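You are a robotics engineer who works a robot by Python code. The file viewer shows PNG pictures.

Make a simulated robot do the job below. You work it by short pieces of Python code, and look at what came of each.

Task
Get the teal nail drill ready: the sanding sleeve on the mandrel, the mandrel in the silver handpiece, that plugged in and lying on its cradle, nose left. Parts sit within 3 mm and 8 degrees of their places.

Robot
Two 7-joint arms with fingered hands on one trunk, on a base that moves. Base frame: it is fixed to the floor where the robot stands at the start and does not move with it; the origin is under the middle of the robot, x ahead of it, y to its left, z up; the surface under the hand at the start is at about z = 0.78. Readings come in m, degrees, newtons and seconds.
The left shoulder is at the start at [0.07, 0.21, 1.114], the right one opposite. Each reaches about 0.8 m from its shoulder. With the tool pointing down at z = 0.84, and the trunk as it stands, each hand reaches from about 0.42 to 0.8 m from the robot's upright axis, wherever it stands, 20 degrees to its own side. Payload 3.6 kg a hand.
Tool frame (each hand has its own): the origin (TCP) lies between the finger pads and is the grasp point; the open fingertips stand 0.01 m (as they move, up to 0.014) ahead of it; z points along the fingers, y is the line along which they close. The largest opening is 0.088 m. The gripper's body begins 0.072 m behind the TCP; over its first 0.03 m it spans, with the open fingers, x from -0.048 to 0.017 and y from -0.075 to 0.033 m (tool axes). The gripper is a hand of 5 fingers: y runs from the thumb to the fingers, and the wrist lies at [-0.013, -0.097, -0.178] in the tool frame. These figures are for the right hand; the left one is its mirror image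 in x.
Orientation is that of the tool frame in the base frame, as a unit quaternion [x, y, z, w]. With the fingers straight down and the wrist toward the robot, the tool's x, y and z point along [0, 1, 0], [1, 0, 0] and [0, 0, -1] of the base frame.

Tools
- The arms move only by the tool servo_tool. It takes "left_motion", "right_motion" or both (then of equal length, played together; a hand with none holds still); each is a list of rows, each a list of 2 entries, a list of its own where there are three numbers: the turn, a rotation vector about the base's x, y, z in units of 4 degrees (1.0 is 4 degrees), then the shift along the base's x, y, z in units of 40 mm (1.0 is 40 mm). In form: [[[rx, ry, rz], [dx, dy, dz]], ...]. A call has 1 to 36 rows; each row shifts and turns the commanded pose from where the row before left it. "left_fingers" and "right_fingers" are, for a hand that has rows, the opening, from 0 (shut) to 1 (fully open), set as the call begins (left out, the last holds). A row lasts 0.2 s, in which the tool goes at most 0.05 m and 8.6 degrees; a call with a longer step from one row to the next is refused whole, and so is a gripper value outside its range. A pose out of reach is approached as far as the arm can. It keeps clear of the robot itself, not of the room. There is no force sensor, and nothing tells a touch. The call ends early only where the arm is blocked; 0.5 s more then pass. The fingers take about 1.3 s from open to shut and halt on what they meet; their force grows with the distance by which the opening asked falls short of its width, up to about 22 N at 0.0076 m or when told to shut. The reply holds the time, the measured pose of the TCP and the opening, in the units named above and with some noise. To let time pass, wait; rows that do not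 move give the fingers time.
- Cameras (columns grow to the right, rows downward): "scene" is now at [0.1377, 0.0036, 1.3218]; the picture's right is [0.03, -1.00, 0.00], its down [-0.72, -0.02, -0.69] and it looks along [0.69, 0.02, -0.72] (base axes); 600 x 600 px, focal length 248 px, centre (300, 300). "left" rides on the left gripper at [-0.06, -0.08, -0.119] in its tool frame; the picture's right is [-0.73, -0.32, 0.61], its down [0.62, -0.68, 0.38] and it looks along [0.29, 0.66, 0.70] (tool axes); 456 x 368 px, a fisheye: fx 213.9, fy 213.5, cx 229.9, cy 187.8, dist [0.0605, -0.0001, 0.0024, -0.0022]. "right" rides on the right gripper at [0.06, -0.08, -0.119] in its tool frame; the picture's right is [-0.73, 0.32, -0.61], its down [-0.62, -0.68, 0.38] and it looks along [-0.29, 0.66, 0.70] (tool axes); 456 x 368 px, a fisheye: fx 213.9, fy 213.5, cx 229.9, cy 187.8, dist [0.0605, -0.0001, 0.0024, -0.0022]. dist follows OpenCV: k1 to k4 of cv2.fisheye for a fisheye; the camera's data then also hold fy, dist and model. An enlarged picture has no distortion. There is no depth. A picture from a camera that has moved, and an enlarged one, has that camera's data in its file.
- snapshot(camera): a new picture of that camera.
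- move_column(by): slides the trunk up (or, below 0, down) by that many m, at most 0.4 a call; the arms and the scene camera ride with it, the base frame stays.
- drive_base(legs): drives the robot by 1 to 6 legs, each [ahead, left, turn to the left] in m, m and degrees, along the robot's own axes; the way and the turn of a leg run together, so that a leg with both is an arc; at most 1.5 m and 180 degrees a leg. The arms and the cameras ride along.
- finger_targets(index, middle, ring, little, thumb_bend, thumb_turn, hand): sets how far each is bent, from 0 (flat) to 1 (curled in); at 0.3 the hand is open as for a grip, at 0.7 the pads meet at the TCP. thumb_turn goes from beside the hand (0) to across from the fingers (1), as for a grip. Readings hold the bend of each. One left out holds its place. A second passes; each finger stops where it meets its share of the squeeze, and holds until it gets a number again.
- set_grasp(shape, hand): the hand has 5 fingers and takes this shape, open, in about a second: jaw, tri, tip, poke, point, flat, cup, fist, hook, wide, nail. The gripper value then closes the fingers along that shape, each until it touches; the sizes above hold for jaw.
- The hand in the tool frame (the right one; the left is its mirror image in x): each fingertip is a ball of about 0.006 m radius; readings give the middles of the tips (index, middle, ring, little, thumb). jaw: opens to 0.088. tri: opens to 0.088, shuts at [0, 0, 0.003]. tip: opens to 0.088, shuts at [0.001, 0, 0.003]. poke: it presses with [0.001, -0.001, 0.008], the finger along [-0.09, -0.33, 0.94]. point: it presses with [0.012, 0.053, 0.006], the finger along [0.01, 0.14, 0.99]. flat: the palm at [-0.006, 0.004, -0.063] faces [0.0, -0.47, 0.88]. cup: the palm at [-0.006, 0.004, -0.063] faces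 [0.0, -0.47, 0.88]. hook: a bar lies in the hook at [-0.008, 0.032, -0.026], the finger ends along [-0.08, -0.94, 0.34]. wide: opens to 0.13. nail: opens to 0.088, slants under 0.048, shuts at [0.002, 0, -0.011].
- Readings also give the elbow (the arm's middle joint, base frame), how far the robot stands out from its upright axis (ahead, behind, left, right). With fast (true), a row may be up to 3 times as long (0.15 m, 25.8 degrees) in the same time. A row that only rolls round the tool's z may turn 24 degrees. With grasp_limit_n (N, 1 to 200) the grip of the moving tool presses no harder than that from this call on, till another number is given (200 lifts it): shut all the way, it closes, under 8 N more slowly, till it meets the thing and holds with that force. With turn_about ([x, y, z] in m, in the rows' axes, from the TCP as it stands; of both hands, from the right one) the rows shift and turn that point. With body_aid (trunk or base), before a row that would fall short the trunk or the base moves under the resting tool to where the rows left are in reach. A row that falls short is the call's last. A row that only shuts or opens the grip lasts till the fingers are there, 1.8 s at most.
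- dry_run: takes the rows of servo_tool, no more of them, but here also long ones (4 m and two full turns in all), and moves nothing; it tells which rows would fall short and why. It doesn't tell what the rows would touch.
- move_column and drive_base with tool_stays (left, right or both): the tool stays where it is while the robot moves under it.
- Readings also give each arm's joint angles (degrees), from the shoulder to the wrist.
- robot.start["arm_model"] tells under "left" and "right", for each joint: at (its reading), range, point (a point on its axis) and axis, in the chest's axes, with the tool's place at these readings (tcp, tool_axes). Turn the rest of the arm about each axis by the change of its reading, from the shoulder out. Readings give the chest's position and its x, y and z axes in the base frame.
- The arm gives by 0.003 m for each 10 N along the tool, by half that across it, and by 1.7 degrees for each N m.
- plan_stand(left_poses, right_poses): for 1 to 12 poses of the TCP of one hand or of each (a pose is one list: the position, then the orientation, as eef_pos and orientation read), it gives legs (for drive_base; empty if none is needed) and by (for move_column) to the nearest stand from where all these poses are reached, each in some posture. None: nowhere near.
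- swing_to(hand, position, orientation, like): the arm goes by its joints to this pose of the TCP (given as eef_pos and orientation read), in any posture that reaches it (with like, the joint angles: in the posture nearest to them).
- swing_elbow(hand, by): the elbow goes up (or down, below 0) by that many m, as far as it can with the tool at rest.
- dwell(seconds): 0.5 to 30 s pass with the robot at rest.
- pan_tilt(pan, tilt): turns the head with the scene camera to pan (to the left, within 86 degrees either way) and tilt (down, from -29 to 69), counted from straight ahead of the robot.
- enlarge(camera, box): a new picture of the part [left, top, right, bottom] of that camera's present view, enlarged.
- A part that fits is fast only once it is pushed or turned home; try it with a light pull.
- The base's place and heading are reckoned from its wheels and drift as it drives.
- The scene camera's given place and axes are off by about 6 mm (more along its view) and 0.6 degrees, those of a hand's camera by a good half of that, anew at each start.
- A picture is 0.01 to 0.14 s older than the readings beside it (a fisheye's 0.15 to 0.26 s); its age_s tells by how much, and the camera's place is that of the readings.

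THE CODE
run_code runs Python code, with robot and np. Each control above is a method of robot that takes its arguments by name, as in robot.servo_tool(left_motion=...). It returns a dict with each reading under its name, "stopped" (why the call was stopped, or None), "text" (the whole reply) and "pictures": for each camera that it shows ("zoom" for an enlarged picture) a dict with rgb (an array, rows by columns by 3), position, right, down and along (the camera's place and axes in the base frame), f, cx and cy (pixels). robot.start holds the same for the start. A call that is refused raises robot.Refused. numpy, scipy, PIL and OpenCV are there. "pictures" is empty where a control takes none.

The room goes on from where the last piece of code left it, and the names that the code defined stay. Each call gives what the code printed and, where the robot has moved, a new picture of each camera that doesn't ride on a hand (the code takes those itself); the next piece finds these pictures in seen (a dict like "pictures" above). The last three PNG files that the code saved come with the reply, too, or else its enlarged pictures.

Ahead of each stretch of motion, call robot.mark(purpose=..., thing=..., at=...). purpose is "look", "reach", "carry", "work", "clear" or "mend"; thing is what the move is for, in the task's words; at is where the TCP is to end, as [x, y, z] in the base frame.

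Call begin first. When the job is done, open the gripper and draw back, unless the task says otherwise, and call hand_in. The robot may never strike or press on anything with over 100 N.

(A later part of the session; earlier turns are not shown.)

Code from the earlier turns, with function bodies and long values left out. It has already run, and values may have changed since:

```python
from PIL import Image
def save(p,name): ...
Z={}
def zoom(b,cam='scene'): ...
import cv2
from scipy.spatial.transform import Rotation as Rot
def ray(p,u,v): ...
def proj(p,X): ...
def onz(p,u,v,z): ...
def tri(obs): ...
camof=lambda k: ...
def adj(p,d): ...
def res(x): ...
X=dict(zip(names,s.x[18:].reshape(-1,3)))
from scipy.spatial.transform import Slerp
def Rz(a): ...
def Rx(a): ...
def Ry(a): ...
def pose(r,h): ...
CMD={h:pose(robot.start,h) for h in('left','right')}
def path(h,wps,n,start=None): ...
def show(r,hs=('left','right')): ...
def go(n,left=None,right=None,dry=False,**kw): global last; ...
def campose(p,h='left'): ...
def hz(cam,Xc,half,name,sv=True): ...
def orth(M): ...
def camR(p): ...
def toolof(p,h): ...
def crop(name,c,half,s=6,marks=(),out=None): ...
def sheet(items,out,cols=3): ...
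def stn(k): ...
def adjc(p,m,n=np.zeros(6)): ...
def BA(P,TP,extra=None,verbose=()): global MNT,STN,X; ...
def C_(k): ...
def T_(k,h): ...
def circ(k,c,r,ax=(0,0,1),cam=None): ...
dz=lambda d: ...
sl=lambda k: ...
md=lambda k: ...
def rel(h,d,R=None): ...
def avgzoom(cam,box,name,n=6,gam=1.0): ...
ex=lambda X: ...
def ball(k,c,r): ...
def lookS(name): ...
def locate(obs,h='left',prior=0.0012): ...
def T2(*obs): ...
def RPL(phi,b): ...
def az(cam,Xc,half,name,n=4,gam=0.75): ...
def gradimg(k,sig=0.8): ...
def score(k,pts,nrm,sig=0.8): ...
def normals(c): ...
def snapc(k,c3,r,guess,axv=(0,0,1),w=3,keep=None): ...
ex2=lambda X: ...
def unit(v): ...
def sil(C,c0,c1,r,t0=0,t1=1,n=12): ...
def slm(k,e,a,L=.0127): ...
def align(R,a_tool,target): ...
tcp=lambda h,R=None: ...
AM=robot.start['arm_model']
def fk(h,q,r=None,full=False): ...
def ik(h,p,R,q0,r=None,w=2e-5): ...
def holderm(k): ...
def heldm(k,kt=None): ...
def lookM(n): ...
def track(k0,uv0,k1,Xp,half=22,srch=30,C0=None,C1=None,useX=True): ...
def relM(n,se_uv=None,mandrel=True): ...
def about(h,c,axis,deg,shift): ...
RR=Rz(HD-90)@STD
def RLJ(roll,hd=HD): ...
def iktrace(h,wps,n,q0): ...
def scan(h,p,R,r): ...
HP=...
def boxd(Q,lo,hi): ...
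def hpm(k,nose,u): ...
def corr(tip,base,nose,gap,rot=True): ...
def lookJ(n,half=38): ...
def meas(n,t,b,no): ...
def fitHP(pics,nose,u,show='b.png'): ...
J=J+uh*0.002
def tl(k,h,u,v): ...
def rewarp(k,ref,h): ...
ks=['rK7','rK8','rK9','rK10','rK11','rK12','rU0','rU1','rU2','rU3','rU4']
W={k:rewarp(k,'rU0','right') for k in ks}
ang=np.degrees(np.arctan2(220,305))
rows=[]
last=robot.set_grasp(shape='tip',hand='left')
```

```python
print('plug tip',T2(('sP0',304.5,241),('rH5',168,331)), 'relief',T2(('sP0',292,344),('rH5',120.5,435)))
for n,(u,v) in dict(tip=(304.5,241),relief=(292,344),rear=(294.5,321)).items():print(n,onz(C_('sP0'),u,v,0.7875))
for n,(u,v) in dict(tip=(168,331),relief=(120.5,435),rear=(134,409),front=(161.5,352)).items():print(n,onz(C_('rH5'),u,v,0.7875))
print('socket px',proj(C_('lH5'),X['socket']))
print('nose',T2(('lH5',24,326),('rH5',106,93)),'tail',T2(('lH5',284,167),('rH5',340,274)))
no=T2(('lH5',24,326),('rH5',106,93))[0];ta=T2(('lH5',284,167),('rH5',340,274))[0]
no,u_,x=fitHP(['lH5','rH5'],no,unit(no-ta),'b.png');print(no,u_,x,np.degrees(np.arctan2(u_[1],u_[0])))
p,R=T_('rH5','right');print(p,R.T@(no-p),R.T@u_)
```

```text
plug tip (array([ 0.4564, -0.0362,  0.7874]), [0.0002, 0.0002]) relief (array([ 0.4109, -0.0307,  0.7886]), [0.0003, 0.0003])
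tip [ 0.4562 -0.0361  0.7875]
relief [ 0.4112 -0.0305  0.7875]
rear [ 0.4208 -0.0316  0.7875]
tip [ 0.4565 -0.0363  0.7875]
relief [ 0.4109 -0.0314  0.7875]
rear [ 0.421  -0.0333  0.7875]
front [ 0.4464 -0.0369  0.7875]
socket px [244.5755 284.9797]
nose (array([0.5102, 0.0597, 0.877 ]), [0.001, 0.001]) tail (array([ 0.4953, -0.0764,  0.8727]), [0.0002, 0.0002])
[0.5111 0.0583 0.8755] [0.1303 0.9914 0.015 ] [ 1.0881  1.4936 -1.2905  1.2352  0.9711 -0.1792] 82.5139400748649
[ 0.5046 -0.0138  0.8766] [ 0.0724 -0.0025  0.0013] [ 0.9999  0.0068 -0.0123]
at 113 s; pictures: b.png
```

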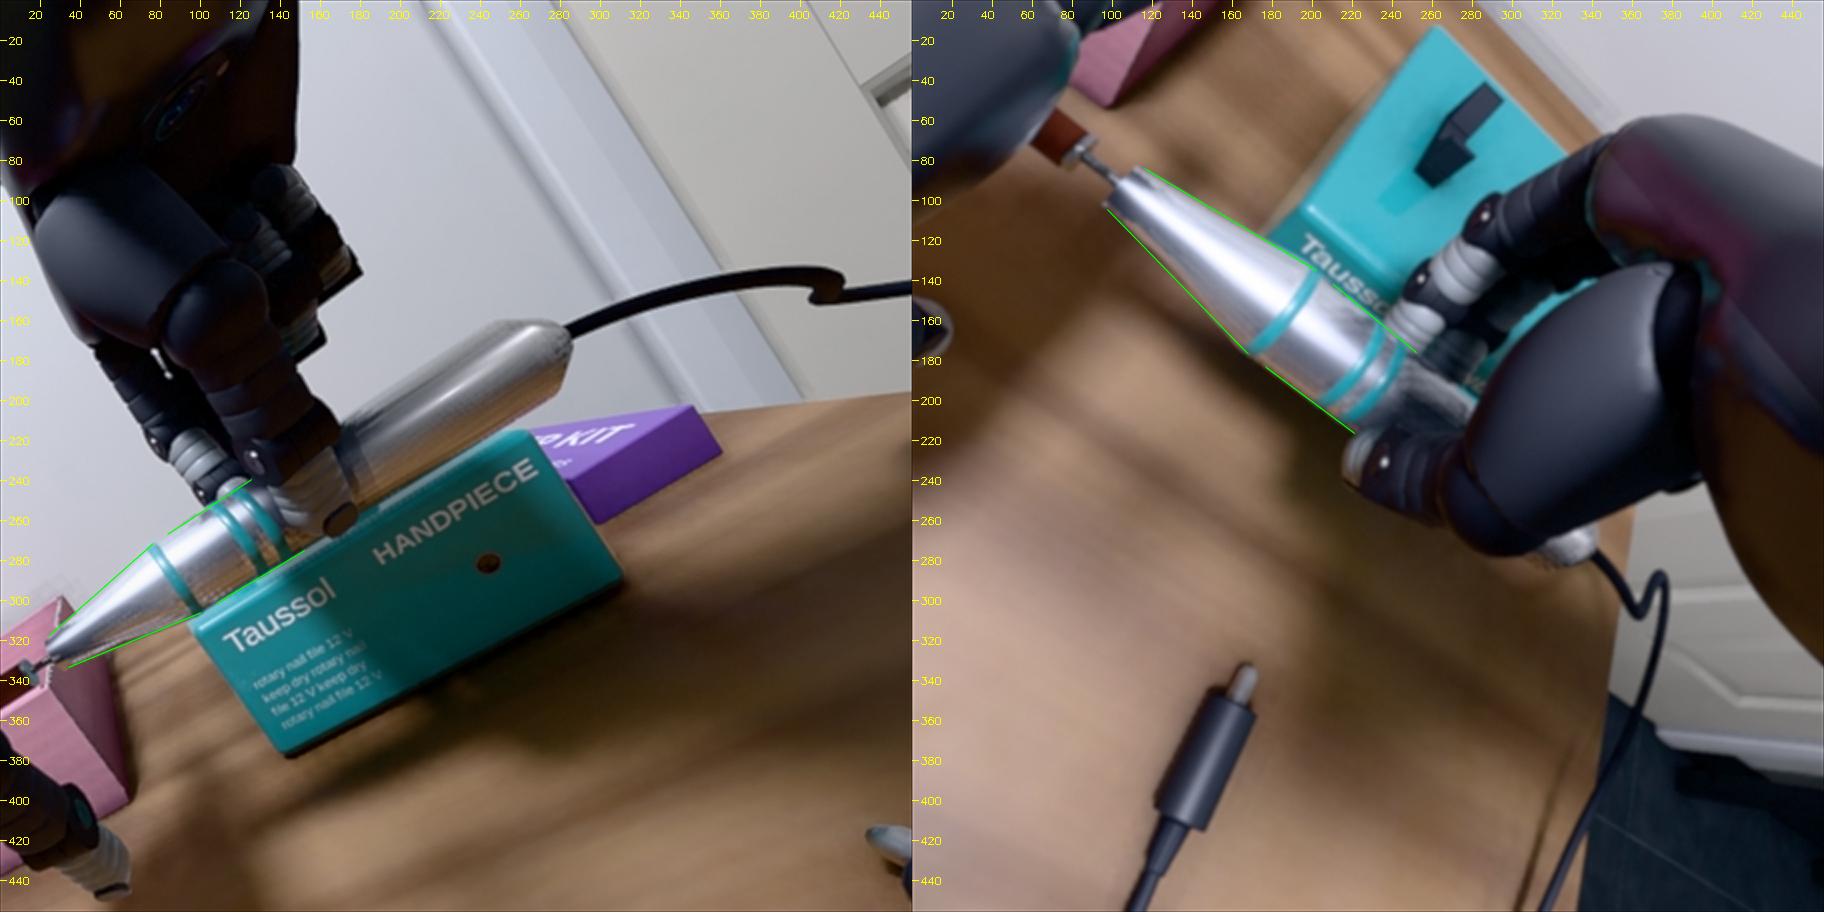

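```python
up=unit([np.cos(np.radians(-7.2)),np.sin(np.radians(-7.2)),0])
PG=np.array([0.4290,-0.0330,0.7885])
for b in (30,40):
    RP=RPL(-7.2,b)
    p0,R0=CMD['left']
    w=[(p0+[-0.04,0.018,0.032],R0),(np.array([0.415,0.04,0.885]),Slerp([0,1],Rot.from_matrix([R0,RP]))(0.6).as_matrix()),(PG-0.055*RP[:,2],RP),(PG,RP),(X['socket']-0.018*up,RP)]
    tr=iktrace('left',w,30,last['left_joint angles'])
    print('b',b)
    for q,e,p,R in tr[::3]+tr[-1:]:
        P=fk('left',q,full=True)[2];print(p.round(3),q.round(0),round(e,4),'elbow',P[3].round(2),'wrist',P[5].round(2))
    go(30,left=w,dry=True)
print(HP)
```

```text
b 30
[0.505 0.079 0.88 ] [ 47.  46. -82. 128. 151.  69. -87.] 0.0 elbow [0.24 0.41 0.96] wrist [0.32 0.13 0.93]
[0.472 0.091 0.901] [ 47.  52. -82. 137. 152.  72. -90.] 0.0 elbow [0.23 0.43 0.97] wrist [0.29 0.15 0.96]
[0.452 0.086 0.9  ] [ 51.  56. -85. 141. 155.  64. -98.] 0.0 elbow [0.22 0.45 0.99] wrist [0.28 0.16 0.97]
[0.434 0.073 0.896] [  56.   58.  -89.  142.  162.   56. -109.] 0.0 elbow [0.22 0.46 1.01] wrist [0.27 0.17 0.98]
[0.421 0.054 0.89 ] [  91.   52. -124.  142.  164.   52. -101.] 0.0 elbow [0.28 0.44 1.1 ] wrist [0.28 0.17 0.99]
[0.412 0.031 0.882] [ 113.   35. -142.  140.  164.   47.  -91.] 0.0 elbow [0.32 0.37 1.19] wrist [0.3  0.15 1.  ]
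[ 0.405 -0.005  0.865] [ 121.   17. -147.  134.  164.   40.  -84.] 0.0006 elbow [0.34 0.28 1.24] wrist [0.32 0.11 1.01]
[ 0.402 -0.029  0.837] [ 120.    7. -147.  127.  164.   29.  -87.] 0.003 elbow [0.35 0.23 1.24] wrist [0.34 0.08 1.  ]
[ 0.44  -0.035  0.789] [ 110.    8. -146.  115.  163.   25.  -92.] 0.0 elbow [0.37 0.24 1.19] wrist [0.37 0.07 0.95]
[ 0.494 -0.052  0.796] [ 108.    7. -143.  102.  162.   14.  -90.] 0.0 elbow [0.37 0.23 1.18] wrist [0.43 0.05 0.96]
[ 0.528 -0.064  0.81 ] [ 107.    6. -141.   94.  162.    7.  -90.] 0.0 elbow [0.37 0.22 1.18] wrist [0.46 0.04 0.97]
left hand would fall short: row 26, 27, 28, 29, 30 (row 26: the arm would meet the other arm; short by 0.009 m and 0.0 degrees; the last pose is in reach with the trunk moved by -0.15 m; with body_aid the robot looks for a place from which the rows are in reach)
left fingertips at the last pose, as now bent (base frame): [[0.522, -0.113, 0.808], [0.514, -0.06, 0.848], [0.523, -0.058, 0.86], [0.528, -0.057, 0.87], [0.534, -0.015, 0.809]]
b 40
[0.505 0.079 0.88 ] [ 47.  46. -82. 128. 151.  69. -87.] 0.0 elbow [0.24 0.41 0.96] wrist [0.32 0.13 0.93]
[0.472 0.091 0.901] [ 47.  52. -82. 137. 152.  72. -90.] 0.0 elbow [0.23 0.43 0.97] wrist [0.29 0.15 0.96]
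[0.452 0.086 0.9  ] [ 50.  56. -86. 141. 153.  65. -98.] 0.0 elbow [0.22 0.45 0.99] wrist [0.27 0.16 0.96]
[0.436 0.073 0.896] [  54.   57.  -90.  142.  157.   58. -109.] 0.0 elbow [0.23 0.45 1.  ] wrist [0.27 0.16 0.97]
[0.423 0.054 0.89 ] [  65.   56.  -99.  142.  164.   53. -120.] 0.0 elbow [0.25 0.45 1.02] wrist [0.27 0.16 0.98]
[0.411 0.031 0.881] [  99.   42. -132.  141.  164.   53. -108.] 0.0 elbow [0.31 0.4  1.13] wrist [0.28 0.15 0.99]
[ 0.399 -0.004  0.862] [ 115.   18. -146.  138.  164.   53.  -94.] 0.0 elbow [0.35 0.29 1.21] wrist [0.29 0.11 0.99]
[ 0.394 -0.028  0.832] [ 115.    8. -147.  132.  164.   45.  -99.] 0.0059 elbow [0.36 0.24 1.22] wrist [0.3  0.09 0.97]
[ 0.442 -0.036  0.789] [ 107.    8. -147.  118.  163.   38. -100.] 0.0 elbow [0.37 0.24 1.17] wrist [0.35 0.07 0.93]
[ 0.496 -0.052  0.796] [ 106.    7. -144.  106.  162.   27.  -98.] 0.0 elbow [0.37 0.23 1.17] wrist [0.4  0.06 0.94]
[ 0.528 -0.064  0.81 ] [ 106.    6. -142.  100.  162.   20.  -97.] 0.0 elbow [0.37 0.23 1.18] wrist [0.44 0.05 0.95]
left hand would fall short: row 21, 29, 30 (row 21: joint 3, 5 at its end (1 is at the shoulder); short by 0.007 m and 3.0 degrees; the last pose is in reach with the trunk moved by 0.1 m; with body_aid the robot looks for a place from which the rows are in reach)
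left fingertips at the last pose, as now bent (base frame): [[0.523, -0.113, 0.808], [0.508, -0.059, 0.845], [0.515, -0.057, 0.859], [0.518, -0.056, 0.869], [0.534, -0.015, 0.809]]
[[ 0.     0.     0.   ]
 [-0.034  0.     0.002]
 [ 0.    -0.04  -0.005]
 [ 0.     0.04  -0.025]
 [ 0.043  0.03  -0.03 ]
 [ 0.048  0.    -0.07 ]
 [ 0.04   0.035 -0.075]
 [-0.02   0.035 -0.07 ]
 [-0.075 -0.08  -0.119]
 [-0.075 -0.1   -0.14 ]
 [ 0.013 -0.097 -0.178]
 [ 0.055 -0.064 -0.134]]
at 116 s; pictures: scene
```

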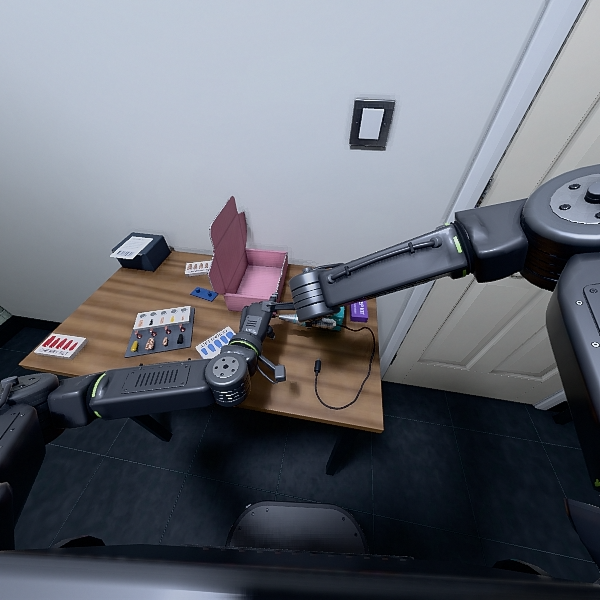

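```python
print(np.array(AM['left']['range']).T)
for b in (30,40):
    RP=RPL(-7.2,b)
    for nm,p in (('pre',PG-0.07*RP[:,2]),('grasp',PG),('socket',X['socket']-0.018*up)):
        print(b,nm);scan('left',p,RP,last)
```

```text
43. -63. -20.]
  elbow [0.29 0.36 0.95] [  52.   34.  -73.  130. -137.   62.  162.]
  elbow [0.3  0.37 0.98] [ 59.  36. -80. 130.  43. -57. -13.]
  elbow [0.3  0.37 0.98] [  59.   36.  -81.  130. -137.   57.  167.]
  elbow [0.3  0.37 0.98] [ 60.  36. -81. 129.  43. -57. -12.]
  elbow [0.31 0.37 0.99] [  63.   36.  -85.  130. -137.   55.  170.]
  elbow [0.31 0.37 1.  ] [ 63.  36. -85. 130.  43. -55. -10.]
  elbow [0.31 0.37 1.  ] [  66.   36.  -87.  130. -138.   54.  172.]
  elbow [0.33 0.37 1.04] [ 76.  36. -97. 130.  41. -48.   0.]
  elbow [0.34 0.36 1.07] [  84.   35. -106.  130. -142.   43. -172.]
  elbow [0.35 0.34 1.13] [  97.   30. -119.  130.   31.  -36.   24.]
  elbow [0.35 0.33 1.15] [ 101.   28. -123.  130. -152.   34. -149.]
  elbow [0.35 0.32 1.18] [ 107.   24. -129.  130.   21.  -31.   41.]
  elbow [0.35 0.3  1.19] [ 110.   22. -133.  130. -164.   30. -130.]
30 grasp
  elbow [0.18 0.27 0.83] [  17.   14.  -39.  117. -145.   75.  123.]
  elbow [0.18 0.27 0.83] [ 17.  14. -39. 117.  35. -75. -57.]
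  elbow [0.23 0.32 0.88] [  32.   26.  -57.  117. -140.   62.  139.]
  elbow [0.24 0.33 0.89] [ 35.  28. -61. 117.  41. -60. -37.]
  elbow [0.25 0.34 0.89] [  36.   29.  -62.  117. -139.   59.  144.]
  elbow [0.26 0.34 0.9 ] [ 39.  30. -65. 117.  41. -57. -34.]
  elbow [0.26 0.34 0.9 ] [  39.   30.  -66.  117. -139.   57.  146.]
  elbow [0.27 0.35 0.92] [ 44.  32. -71. 117.  42. -54. -29.]
  elbow [0.27 0.35 0.93] [  46.   32.  -73.  117. -138.   53.  152.]
  elbow [0.28 0.35 0.94] [ 49.  33. -77. 117.  42. -51. -25.]
  elbow [0.29 0.35 0.94] [  51.   33.  -79.  117. -138.   50.  157.]
  elbow [0.29 0.36 0.95] [ 52.  33. -80. 117.  42. -49. -22.]
  elbow [0.29 0.36 0.95] [  54.   34.  -82.  117. -139.   48.  159.]
  elbow [0.29 0.36 0.95] [ 54.  34. -82. 117.  41. -48. -21.]
  elbow [0.29 0.36 0.95] [  54.   34.  -82.  117. -139.   48.  159.]
  elbow [0.3  0.36 0.96] [ 57.  34. -85. 117.  41. -47. -18.]
  elbow [0.31 0.36 0.99] [  64.   34.  -93.  117. -140.   43.  168.]
  elbow [0.33 0.35 1.04] [  76.   32. -107.  117.   35.  -36.    2.]
  elbow [0.34 0.35 1.05] [  80.   31. -112.  117. -147.   34. -172.]
  elbow [0.35 0.34 1.08] [  86.   29. -118.  117.   28.  -31.   17.]
  elbow [0.36 0.32 1.1 ] [  91.   26. -124.  117. -157.   28. -153.]
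  elbow [0.36 0.3  1.13] [  98.   21. -132.  117.   12.  -26.   45.]
  elbow [0.37 0.27 1.16] [ 104.   15. -139.  117.   -2.  -25.   65.]
  elbow [0.37 0.23 1.19] [ 110.    7. -147.  117.  163.   27.  -92.]
  elbow [0.37 0.23 1.19] [ 110.    7. -147.  117.  -17.  -27.   88.]
30 socket
  elbow [0.25 0.21 0.86] [ 31.   3. -35.  94.  39. -74. -65.]
  elbow [0.3  0.28 0.91] [  46.   17.  -58.   94. -128.   59.  132.]
  elbow [0.31 0.29 0.93] [ 50.  19. -64.  94.  54. -55. -45.]
  elbow [0.32 0.3  0.95] [  55.   21.  -70.   94. -124.   51.  138.]
  elbow [0.33 0.3  0.97] [ 60.  23. -77.  94.  59. -47. -38.]
  elbow [0.33 0.3  0.98] [  63.   23.  -80.   94. -120.   44.  144.]
  elbow [0.34 0.31 1.  ] [ 66.  24. -85.  94.  61. -41. -34.]
  elbow [0.34 0.31 1.  ] [  67.   24.  -85.   94. -119.   41.  147.]
  elbow [0.34 0.31 1.  ] [ 67.  24. -85.  94.  61. -41. -33.]
  elbow [0.34 0.31 1.01] [  69.   24.  -89.   94. -118.   39.  149.]
  elbow [0.35 0.31 1.02] [ 72.  24. -92.  94.  62. -37. -30.]
  elbow [0.35 0.31 1.02] [  73.   24.  -94.   94. -117.   36.  151.]
  elbow [0.35 0.31 1.02] [ 73.  24. -94.  94.  63. -35. -29.]
  elbow [0.35 0.31 1.03] [  74.   24.  -94.   94. -117.   35.  152.]
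  elbow [0.35 0.31 1.03] [ 74.  24. -95.  94.  63. -35. -28.]
  elbow [0.35 0.31 1.03] [  75.   23.  -96.   94. -117.   34.  153.]
  elbow [0.35 0.31 1.04] [ 76.  23. -97.  94.  63. -33. -27.]
  elbow [0.36 0.3  1.05] [  80.   23. -103.   94. -116.   30.  157.]
  elbow [0.36 0.3  1.07] [  85.   21. -109.   94.   64.  -25.  -18.]
  elbow [0.37 0.28 1.12] [  95.   17. -122.   94.   60.  -16.   -4.]
  elbow [0.37 0.26 1.14] [  99.   14. -128.   94. -127.   12. -172.]
  elbow [0.37 0.24 1.16] [ 104.   10. -136.   94.   23.   -7.   44.]
  elbow [0.37 0.24 1.17] [ 105.    9. -137.   94. -164.    7. -128.]
  elbow [0.37 0.24 1.17] [ 105.    9. -137.   94.   13.   -6.   56.]
40 pre
  elbow [0.16 0.28 0.82] [ 13.  17. -42. 135.  26. -77. -52.]
  elbow [0.17 0.29 0.83] [  15.   20.  -45.  135. -154.   75.  130.]
  elbow [0.19 0.32 0.85] [ 22.  26. -52. 135.  27. -71. -41.]
  elbow [0.2  0.33 0.86] [  24.   27.  -54.  135. -153.   70.  142.]
  elbow [0.24 0.36 0.9 ] [ 36.  33. -65. 135.  27. -64. -27.]
  elbow [0.25 0.36 0.91] [  40.   34.  -69.  135. -153.   62.  157.]
  elbow [0.25 0.36 0.92] [ 41.  35. -71. 134.  27. -62. -22.]
  elbow [0.27 0.37 0.94] [  48.   36.  -77.  135. -154.   59.  164.]
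  elbow [0.28 0.37 0.95] [ 51.  37. -80. 135.  25. -58. -13.]
  elbow [0.29 0.37 0.97] [  56.   37.  -85.  135. -156.   56.  172.]
  elbow [0.32 0.37 1.03] [  72.   37. -102.  135.   20.  -51.    8.]
  elbow [0.32 0.37 1.03] [  73.   37. -102.  135. -160.   51. -172.]
  elbow [0.32 0.37 1.03] [  74.   36. -103.  135.   19.  -51.   10.]
  elbow [0.34 0.36 1.07] [  83.   34. -112.  135. -164.   49. -161.]
  elbow [0.34 0.35 1.08] [  87.   33. -116.  135.   14.  -48.   24.]
  elbow [0.36 0.33 1.14] [  99.   26. -128.  135.    6.  -45.   41.]
  elbow [0.35 0.23 1.23] [ 118.    6. -146.  135.  -11.  -47.   81.]
40 grasp
  elbow [0.15 0.27 0.82] [ 12.  15. -40. 120.  28. -66. -62.]
  elbow [0.19 0.32 0.85] [  21.   24.  -51.  120. -151.   59.  132.]
  elbow [0.19 0.32 0.85] [ 21.  24. -52. 120.  29. -59. -48.]
  elbow [0.2  0.32 0.85] [  23.   26.  -54.  120. -151.   58.  134.]
  elbow [0.23 0.34 0.88] [ 32.  30. -64. 120.  29. -54. -36.]
  elbow [0.24 0.35 0.9 ] [  37.   32.  -69.  120. -152.   51.  149.]
  elbow [0.26 0.36 0.91] [ 42.  34. -74. 120.  27. -49. -26.]
  elbow [0.26 0.36 0.92] [  44.   34.  -77.  120. -154.   48.  157.]
  elbow [0.27 0.36 0.93] [ 47.  35. -80. 120.  26. -47. -20.]
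  elbow [0.28 0.36 0.95] [  52.   35.  -85.  120. -156.   46.  165.]
  elbow [0.29 0.36 0.95] [ 53.  35. -86. 120.  24. -45. -13.]
  elbow [0.32 0.36 1.  ] [  68.   34. -103.  120.   18.  -41.    4.]
  elbow [0.32 0.36 1.01] [  71.   34. -106.  120. -164.   40. -172.]
  elbow [0.33 0.35 1.02] [  73.   33. -108.  120.   15.  -39.   11.]
  elbow [0.34 0.34 1.06] [  81.   30. -118.  120.    9.  -38.   24.]
  elbow [0.36 0.31 1.1 ] [  92.   24. -129.  120.   -0.  -37.   43.]
  elbow [0.37 0.24 1.17] [ 106.    9. -146.  120.  164.   40. -103.]
  elbow [0.37 0.24 1.18] [ 107.    8. -147.  120.  -17.  -40.   79.]
  elbow [0.37 0.24 1.18] [ 107.    8. -147.  120.  163.   40. -101.]
  elbow [0.37 0.24 1.18] [ 107.    8. -147.  120.  -17.  -40.   79.]
40 socket
  elbow [0.23 0.22 0.85] [ 27.   5. -37. 100.  34. -66. -68.]
  elbow [0.27 0.27 0.88] [  37.   16.  -52.  100. -140.   57.  126.]
  elbow [0.28 0.29 0.9 ] [ 42.  19. -58.  99.  41. -53. -49.]
  elbow [0.28 0.29 0.9 ] [  43.   20.  -60.  100. -138.   52.  132.]
  elbow [0.29 0.3  0.91] [ 46.  21. -64.  99.  42. -50. -44.]
  elbow [0.29 0.3  0.92] [  47.   21.  -65.  100. -138.   49.  136.]
  elbow [0.3  0.3  0.93] [ 49.  23. -68.  99.  43. -47. -41.]
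  elbow [0.31 0.31 0.94] [  52.   24.  -72.  100. -137.   45.  142.]
  elbow [0.32 0.31 0.95] [ 56.  25. -77.  99.  43. -42. -34.]
  elbow [0.32 0.32 0.97] [  61.   25.  -82.  100. -137.   40.  151.]
  elbow [0.33 0.32 0.97] [ 61.  25. -83.  99.  43. -39. -28.]
  elbow [0.33 0.32 0.97] [  61.   25.  -83.  100. -137.   39.  152.]
  elbow [0.33 0.32 0.99] [ 65.  26. -88.  99.  43. -37. -24.]
  elbow [0.33 0.32 0.99] [  65.   26.  -88.  100. -137.   37.  156.]
  elbow [0.36 0.31 1.05] [  80.   24. -106.  100.   37.  -28.   -3.]
  elbow [0.36 0.3  1.08] [  86.   22. -114.  100. -149.   24. -172.]
  elbow [0.37 0.29 1.11] [  92.   19. -122.  100.   21.  -21.   25.]
  elbow [0.37 0.28 1.12] [  95.   17. -125.  100. -164.   20. -147.]
  elbow [0.37 0.27 1.14] [  98.   15. -130.  100.    7.  -19.   47.]
  elbow [0.37 0.2  1.19] [ 109.    2. -147.  100.  154.   22.  -83.]
at 116 s; pictures: none, as the robot has not moved
```

```python
RP=RPL(-7.2,35)
p0,R0=CMD['left'];pw=p0+np.array([-0.045,0.02,0.03])
q1=iktrace('left',[(pw,R0)],6,last['left_joint angles'])[-1][0];print(q1.round(0))
ppre=PG-0.06*RP[:,2]+[0,0,0.01];print(ppre)
qt,e=ik('left',ppre,RP,np.array([62,36,-85,130,38,-55,-10.]));print(qt.round(0),e)
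PH=np.array([0.6104,-0.0407,0.897])
HR=np.array([PH+RR@(h*[-1,1,1]) for h in HP])
for t in np.linspace(0,1,11):
    q=q1+(qt-q1)*t;p,R,P=fk('left',q,full=True);Q=p+HP@R.T
    print(round(t,1),p.round(3),'min z',Q[:,2].min().round(3),'max x',Q[:,0].max().round(3),'to right hand',np.linalg.norm(Q[:,None]-HR[None],axis=2).min().round(3),'elbow',P[3].round(2))
n=12
Lm=path('left',[(pw,R0)],5)+[[[0,0,0],[0,0,0]]]*7
Rm=[[[0,0,0],[0,0,0]]]*3+path('right',[(np.array([0.55,-0.028,0.897]),RR),(PH,RR)],9)
print(robot.dry_run(left_motion=Lm,right_motion=Rm)['text'])
```

```text
[ 46.  51. -82. 137. 151.  73. -88.]
[ 0.3949 -0.0287  0.8476]
[ 61.  37. -85. 131.  35. -55.  -9.] 1.1282759286140131e-06
0.0 [0.472 0.093 0.899] min z 0.875 max x 0.483 to right hand 0.105 elbow [0.23 0.43 0.97]
0.1 [0.466 0.041 0.947] min z 0.917 max x 0.477 to right hand 0.067 elbow [0.24 0.43 0.97]
0.2 [ 0.439 -0.006  0.985] min z 0.95 max x 0.458 to right hand 0.065 elbow [0.24 0.42 0.97]
0.3 [ 0.401 -0.044  1.005] min z 0.955 max x 0.426 to right hand 0.101 elbow [0.25 0.41 0.97]
0.4 [ 0.359 -0.072  1.004] min z 0.947 max x 0.388 to right hand 0.128 elbow [0.26 0.41 0.97]
0.5 [ 0.324 -0.089  0.984] min z 0.937 max x 0.354 to right hand 0.166 elbow [0.27 0.4  0.97]
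0.6 [ 0.304 -0.095  0.952] min z 0.924 max x 0.346 to right hand 0.179 elbow [0.27 0.4  0.97]
0.7 [ 0.302 -0.091  0.913] min z 0.893 max x 0.346 to right hand 0.181 elbow [0.28 0.39 0.97]
0.8 [ 0.32  -0.077  0.879] min z 0.862 max x 0.35 to right hand 0.178 elbow [0.29 0.38 0.98]
0.9 [ 0.353 -0.056  0.855] min z 0.837 max x 0.368 to right hand 0.169 elbow [0.29 0.38 0.98]
1.0 [ 0.395 -0.029  0.848] min z 0.827 max x 0.409 to right hand 0.157 elbow [0.3  0.37 0.98]
every row is in reach
left fingertips at the last pose, as now bent (base frame): [[0.508, 0.09, 0.933], [0.443, 0.108, 0.925], [0.439, 0.123, 0.926], [0.436, 0.133, 0.928], [0.437, 0.096, 0.863]]
right fingertips at the last pose, as now bent (base frame): [[0.626, -0.033, 0.893], [0.624, -0.047, 0.893], [0.606, -0.059, 0.951], [0.604, -0.068, 0.955], [0.597, -0.035, 0.894]]
at 118 s; pictures: scene
```

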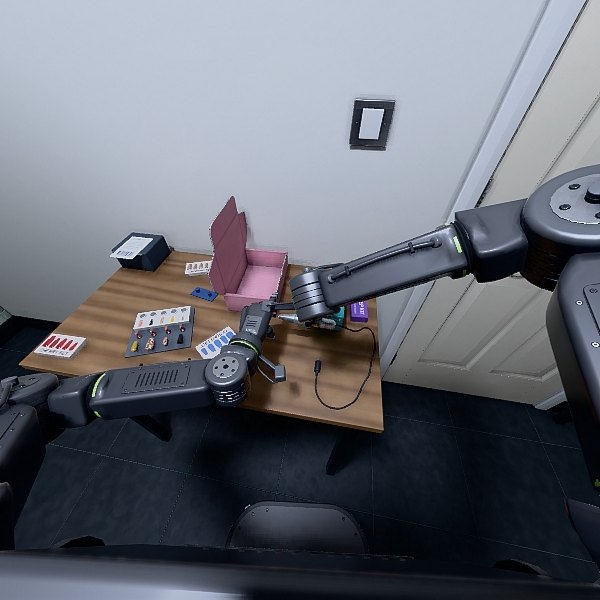

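```python
pw=p0+np.array([-0.055,0.015,0.022])
Lm=path('left',[(pw,R0)],5)+[[[0,0,0],[0,0,0]]]*6
Rm=[[[0,0,0],[0,0,0]]]*3+path('right',[(np.array([0.55,-0.028,0.896]),RR),(PH,RR)],8)
robot.mark(purpose='carry',thing='handpiece',at=list(PH))
last=robot.servo_tool(left_motion=Lm,right_motion=Rm,left_fingers=0.5)
CMD['left']=(pw,R0);CMD['right']=(PH,RR);show(last,['left','right'])
if last['stopped'] is None:
    robot.mark(purpose='reach',thing='plug',at=list(ppre))
    last=robot.swing_to(hand='left',position=list(ppre),orientation=list(Rot.from_matrix(RP).as_quat()),like=list(qt))
    CMD['left']=(ppre,RP);show(last,['left','right'])
az('left',PG,70,'lP1',n=3,gam=0.8);az('right',PG,45,'rP1',n=3,gam=0.8);az('scene',np.array([0.5,-0.06,0.8]),80,'sP1',n=3)
sheet([('lP1',(228,228),228,2),('rP1',(228,228),228,2)],'a.png',2)
Image.fromarray(np.hstack([Z['lP1']['full']['rgb'],Z['rP1']['full']['rgb']])).resize((1824,736),Image.BICUBIC).save('c.png')
crop('sP1',(300,300),300,2,out='d.png');None
```

```text
t 121.0 stopped None
left [0.4621 0.0881 0.892 ] err mm [ 0.1 -0.2  0.7] deg [-0.15 -0.16  0.02] gap 0.0439 q [38.9, 49.8, -77.1, 138.5, 147.7, 73.2, -91.9]
right [ 0.6148 -0.039   0.8956] err mm [ 4.4  1.7 -1.4] deg [ 0.16 -0.01 -0.06] gap 0.015 q [107.4, 14.9, -121.4, 86.0, 69.1, -58.3, 89.2]
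t 123.8 stopped None
left [ 0.3963 -0.0287  0.8483] err mm [ 1.4 -0.   0.7] deg [-0.05 -0.09  0.1 ] gap 0.0439 q [59.4, 36.6, -83.5, 131.9, 34.2, -56.2, -9.5]
right [ 0.6134 -0.039   0.895 ] err mm [ 3.   1.7 -2. ] deg [ 0.16 -0.01 -0.06] gap 0.0149 q [107.3, 15.0, -121.6, 86.2, 68.7, -58.2, 89.6]
at 124 s; pictures: scene, a.png, c.png, d.png
```

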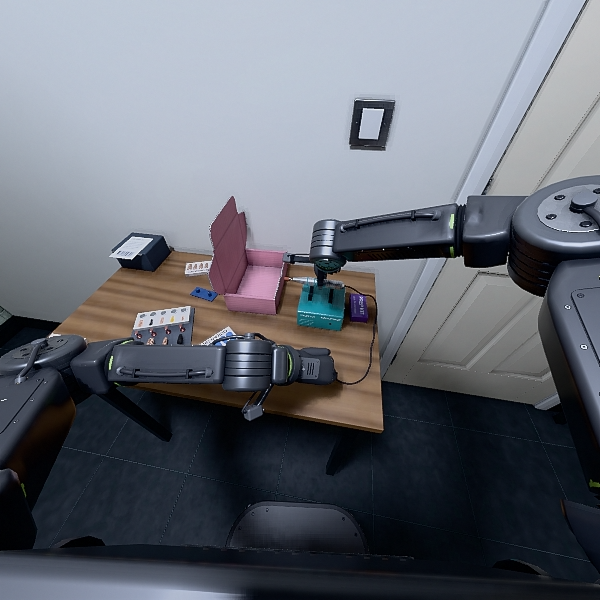

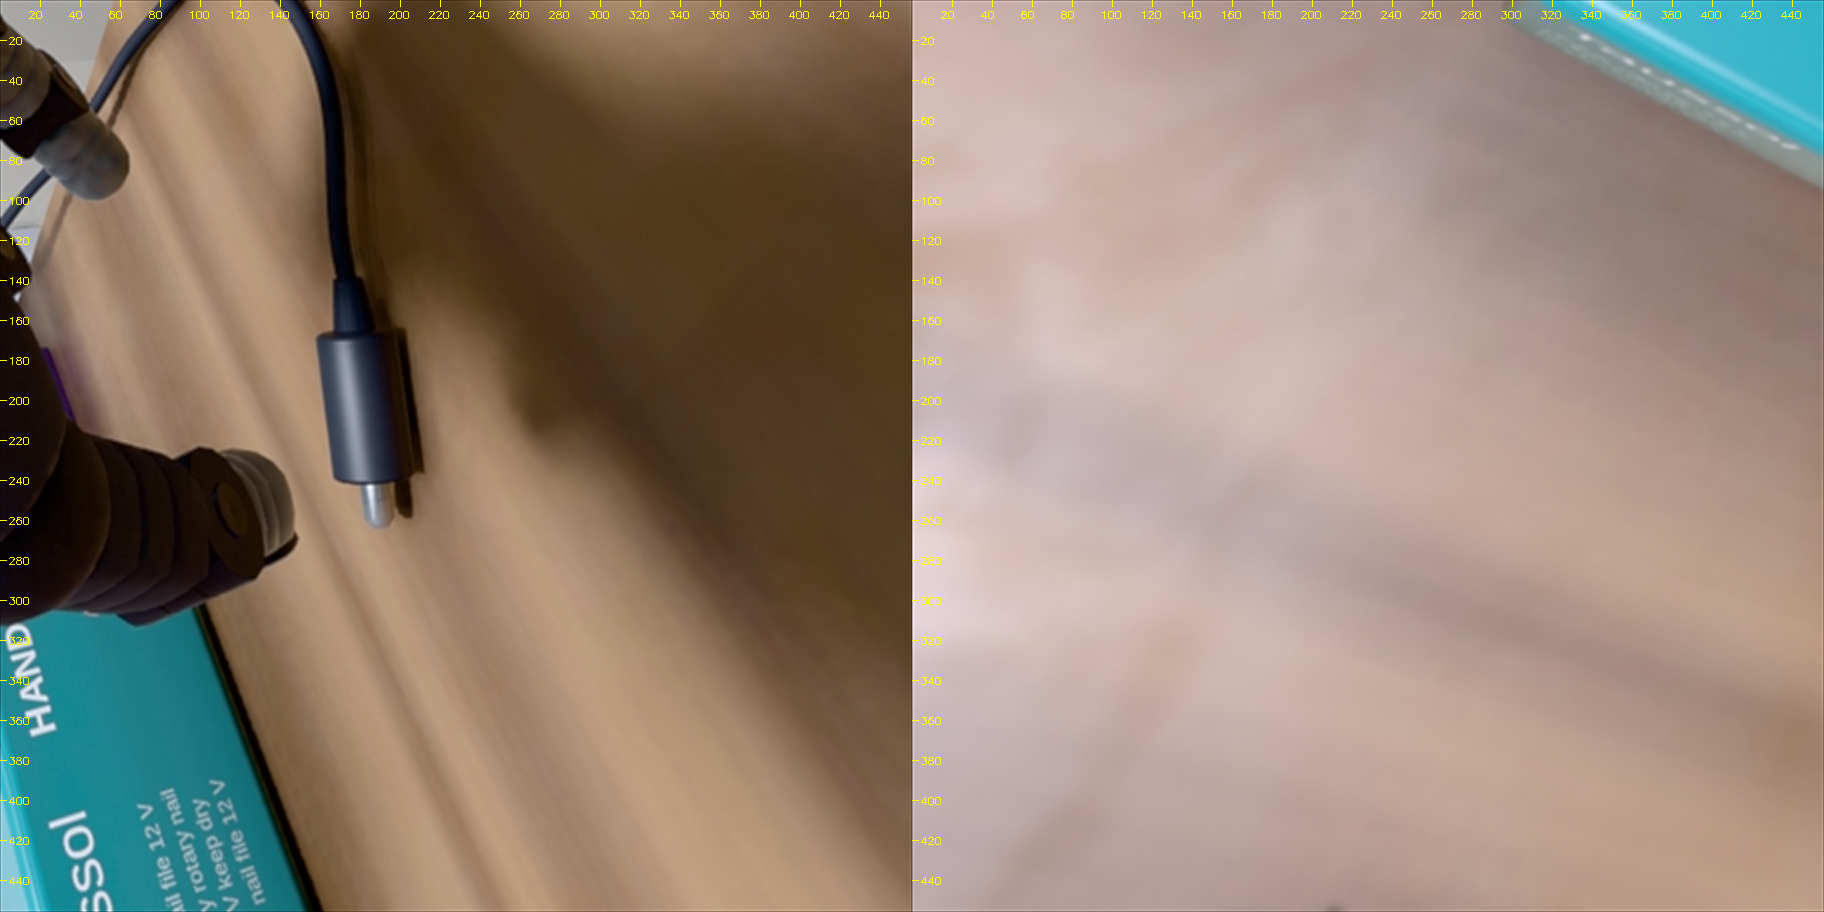

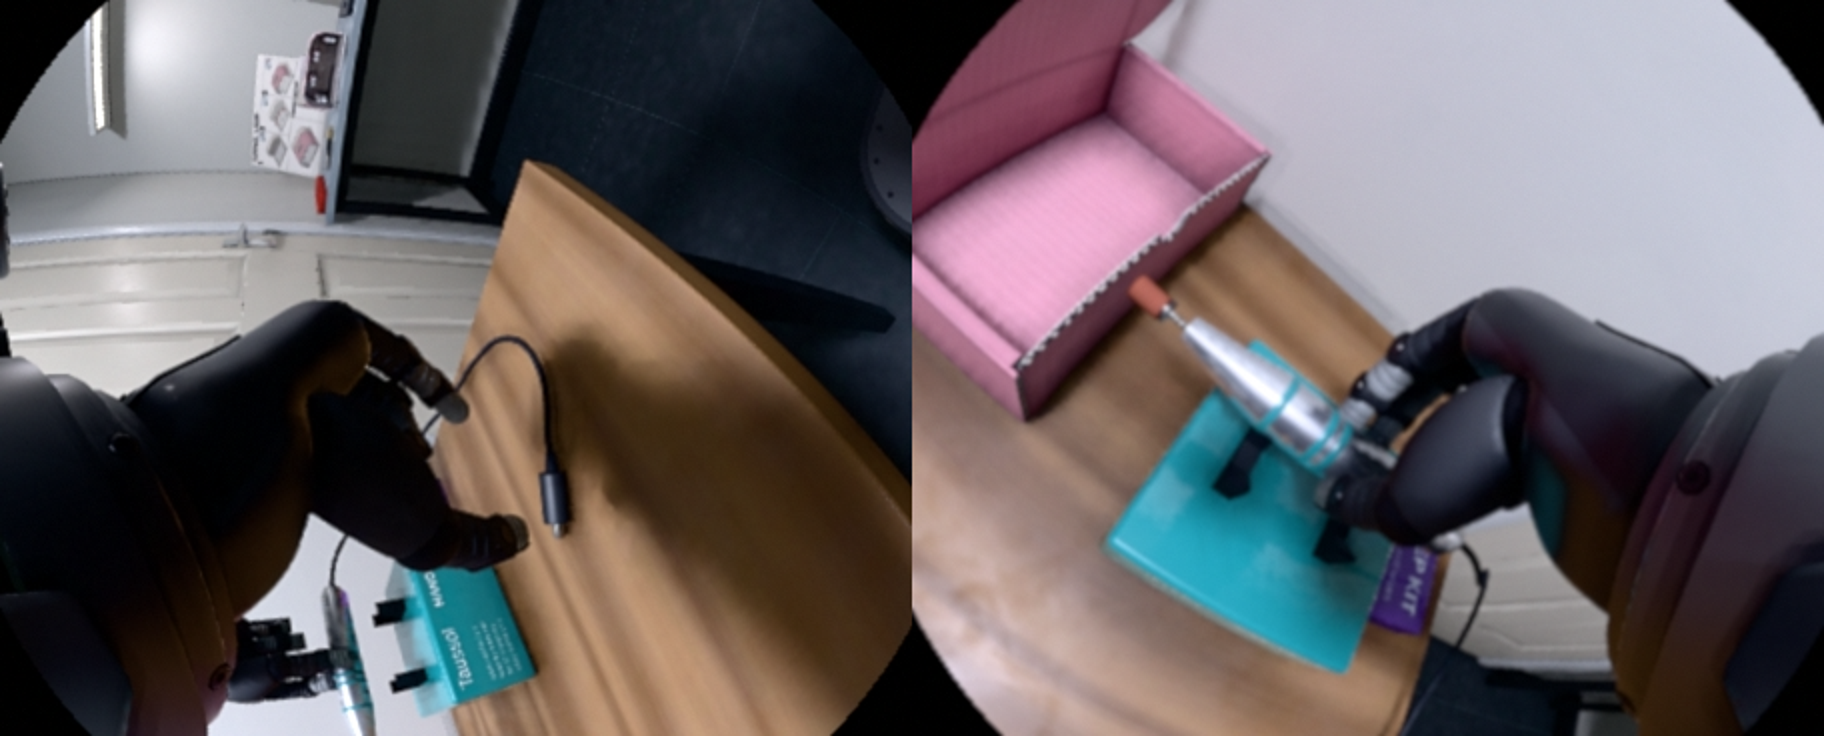

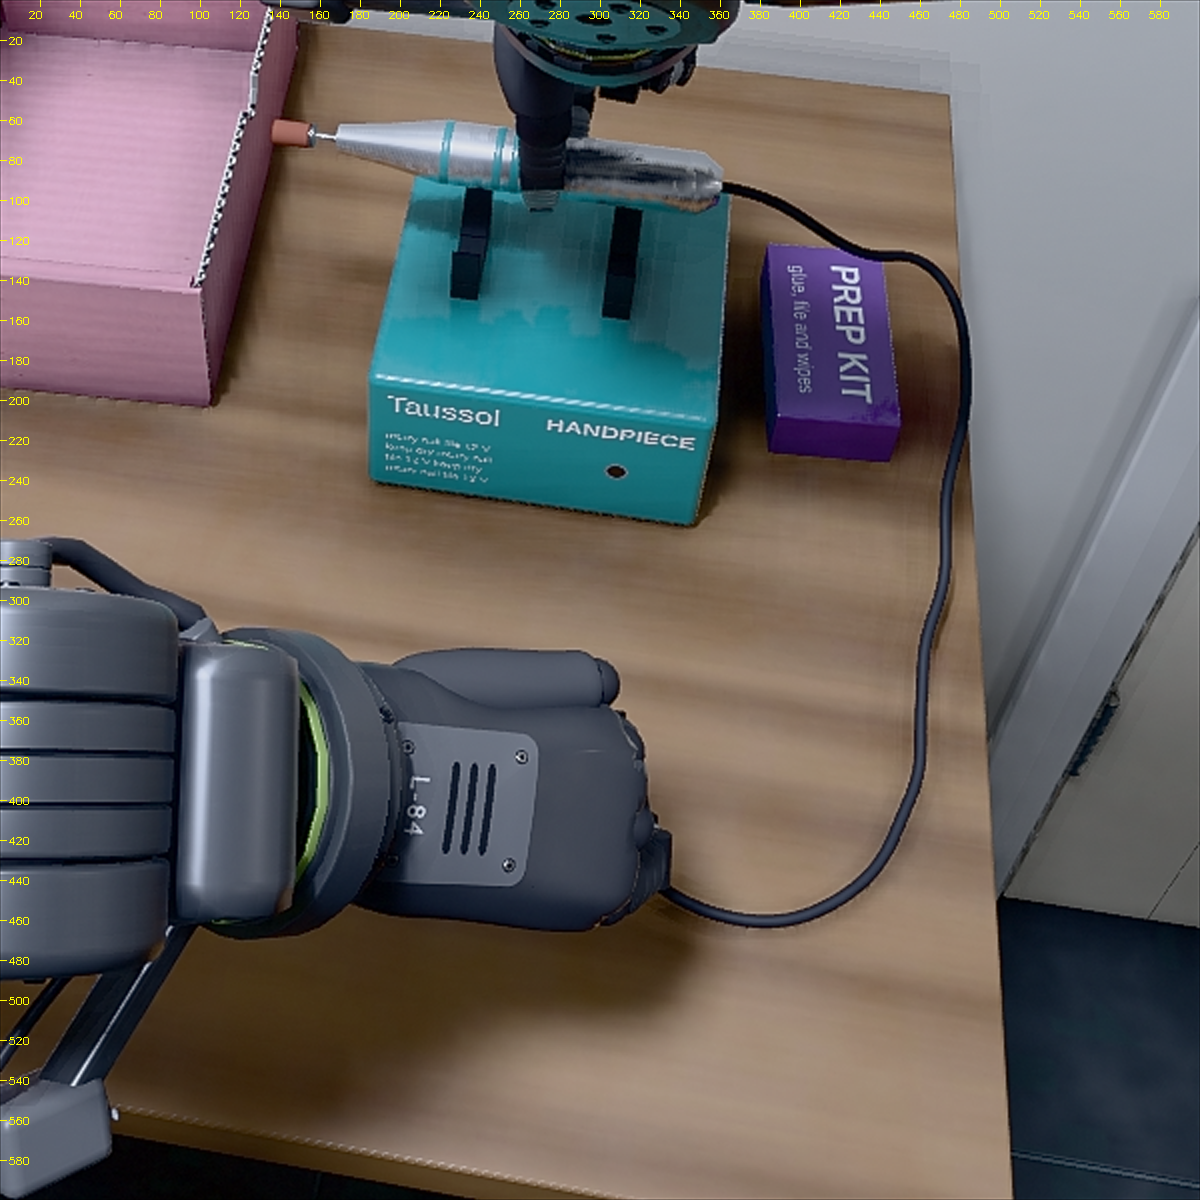

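```python
C=C_('lP1')
pts=dict(tip=(189,263),front=(186,238),rear=(177,168),relief=(174,139),cord=(167.5,100))
for n,(u,v) in pts.items():print(n,onz(C,u,v,0.7875))
for n,P in (('tb_fl',X['tb_fl']),('sock',X['socket'])):print(n,proj(C_('sP1'),P))
az('left',onz(C,181,203,0.7875),32,'lP2',n=4,gam=0.7)
az('left',np.array([0.55,-0.01,0.81]),55,'lP3',n=4,gam=0.8)
az('right',np.array([0.45,-0.02,0.79]),32,'rP2',n=4,gam=0.9)
sheet([('lP2',(228,228),228,2),('lP3',(228,228),228,2),('rP2',(228,228),228,2)],'a.png',2)
```

```text
tip [ 0.4555 -0.0236  0.7875]
front [ 0.449  -0.0297  0.7875]
rear [ 0.4309 -0.0473  0.7875]
relief [ 0.4229 -0.0544  0.7875]
cord [ 0.4132 -0.0653  0.7875]
tb_fl [185.547  188.9864]
sock [308.1287 235.9161]
at 124 s; pictures: a.png
```

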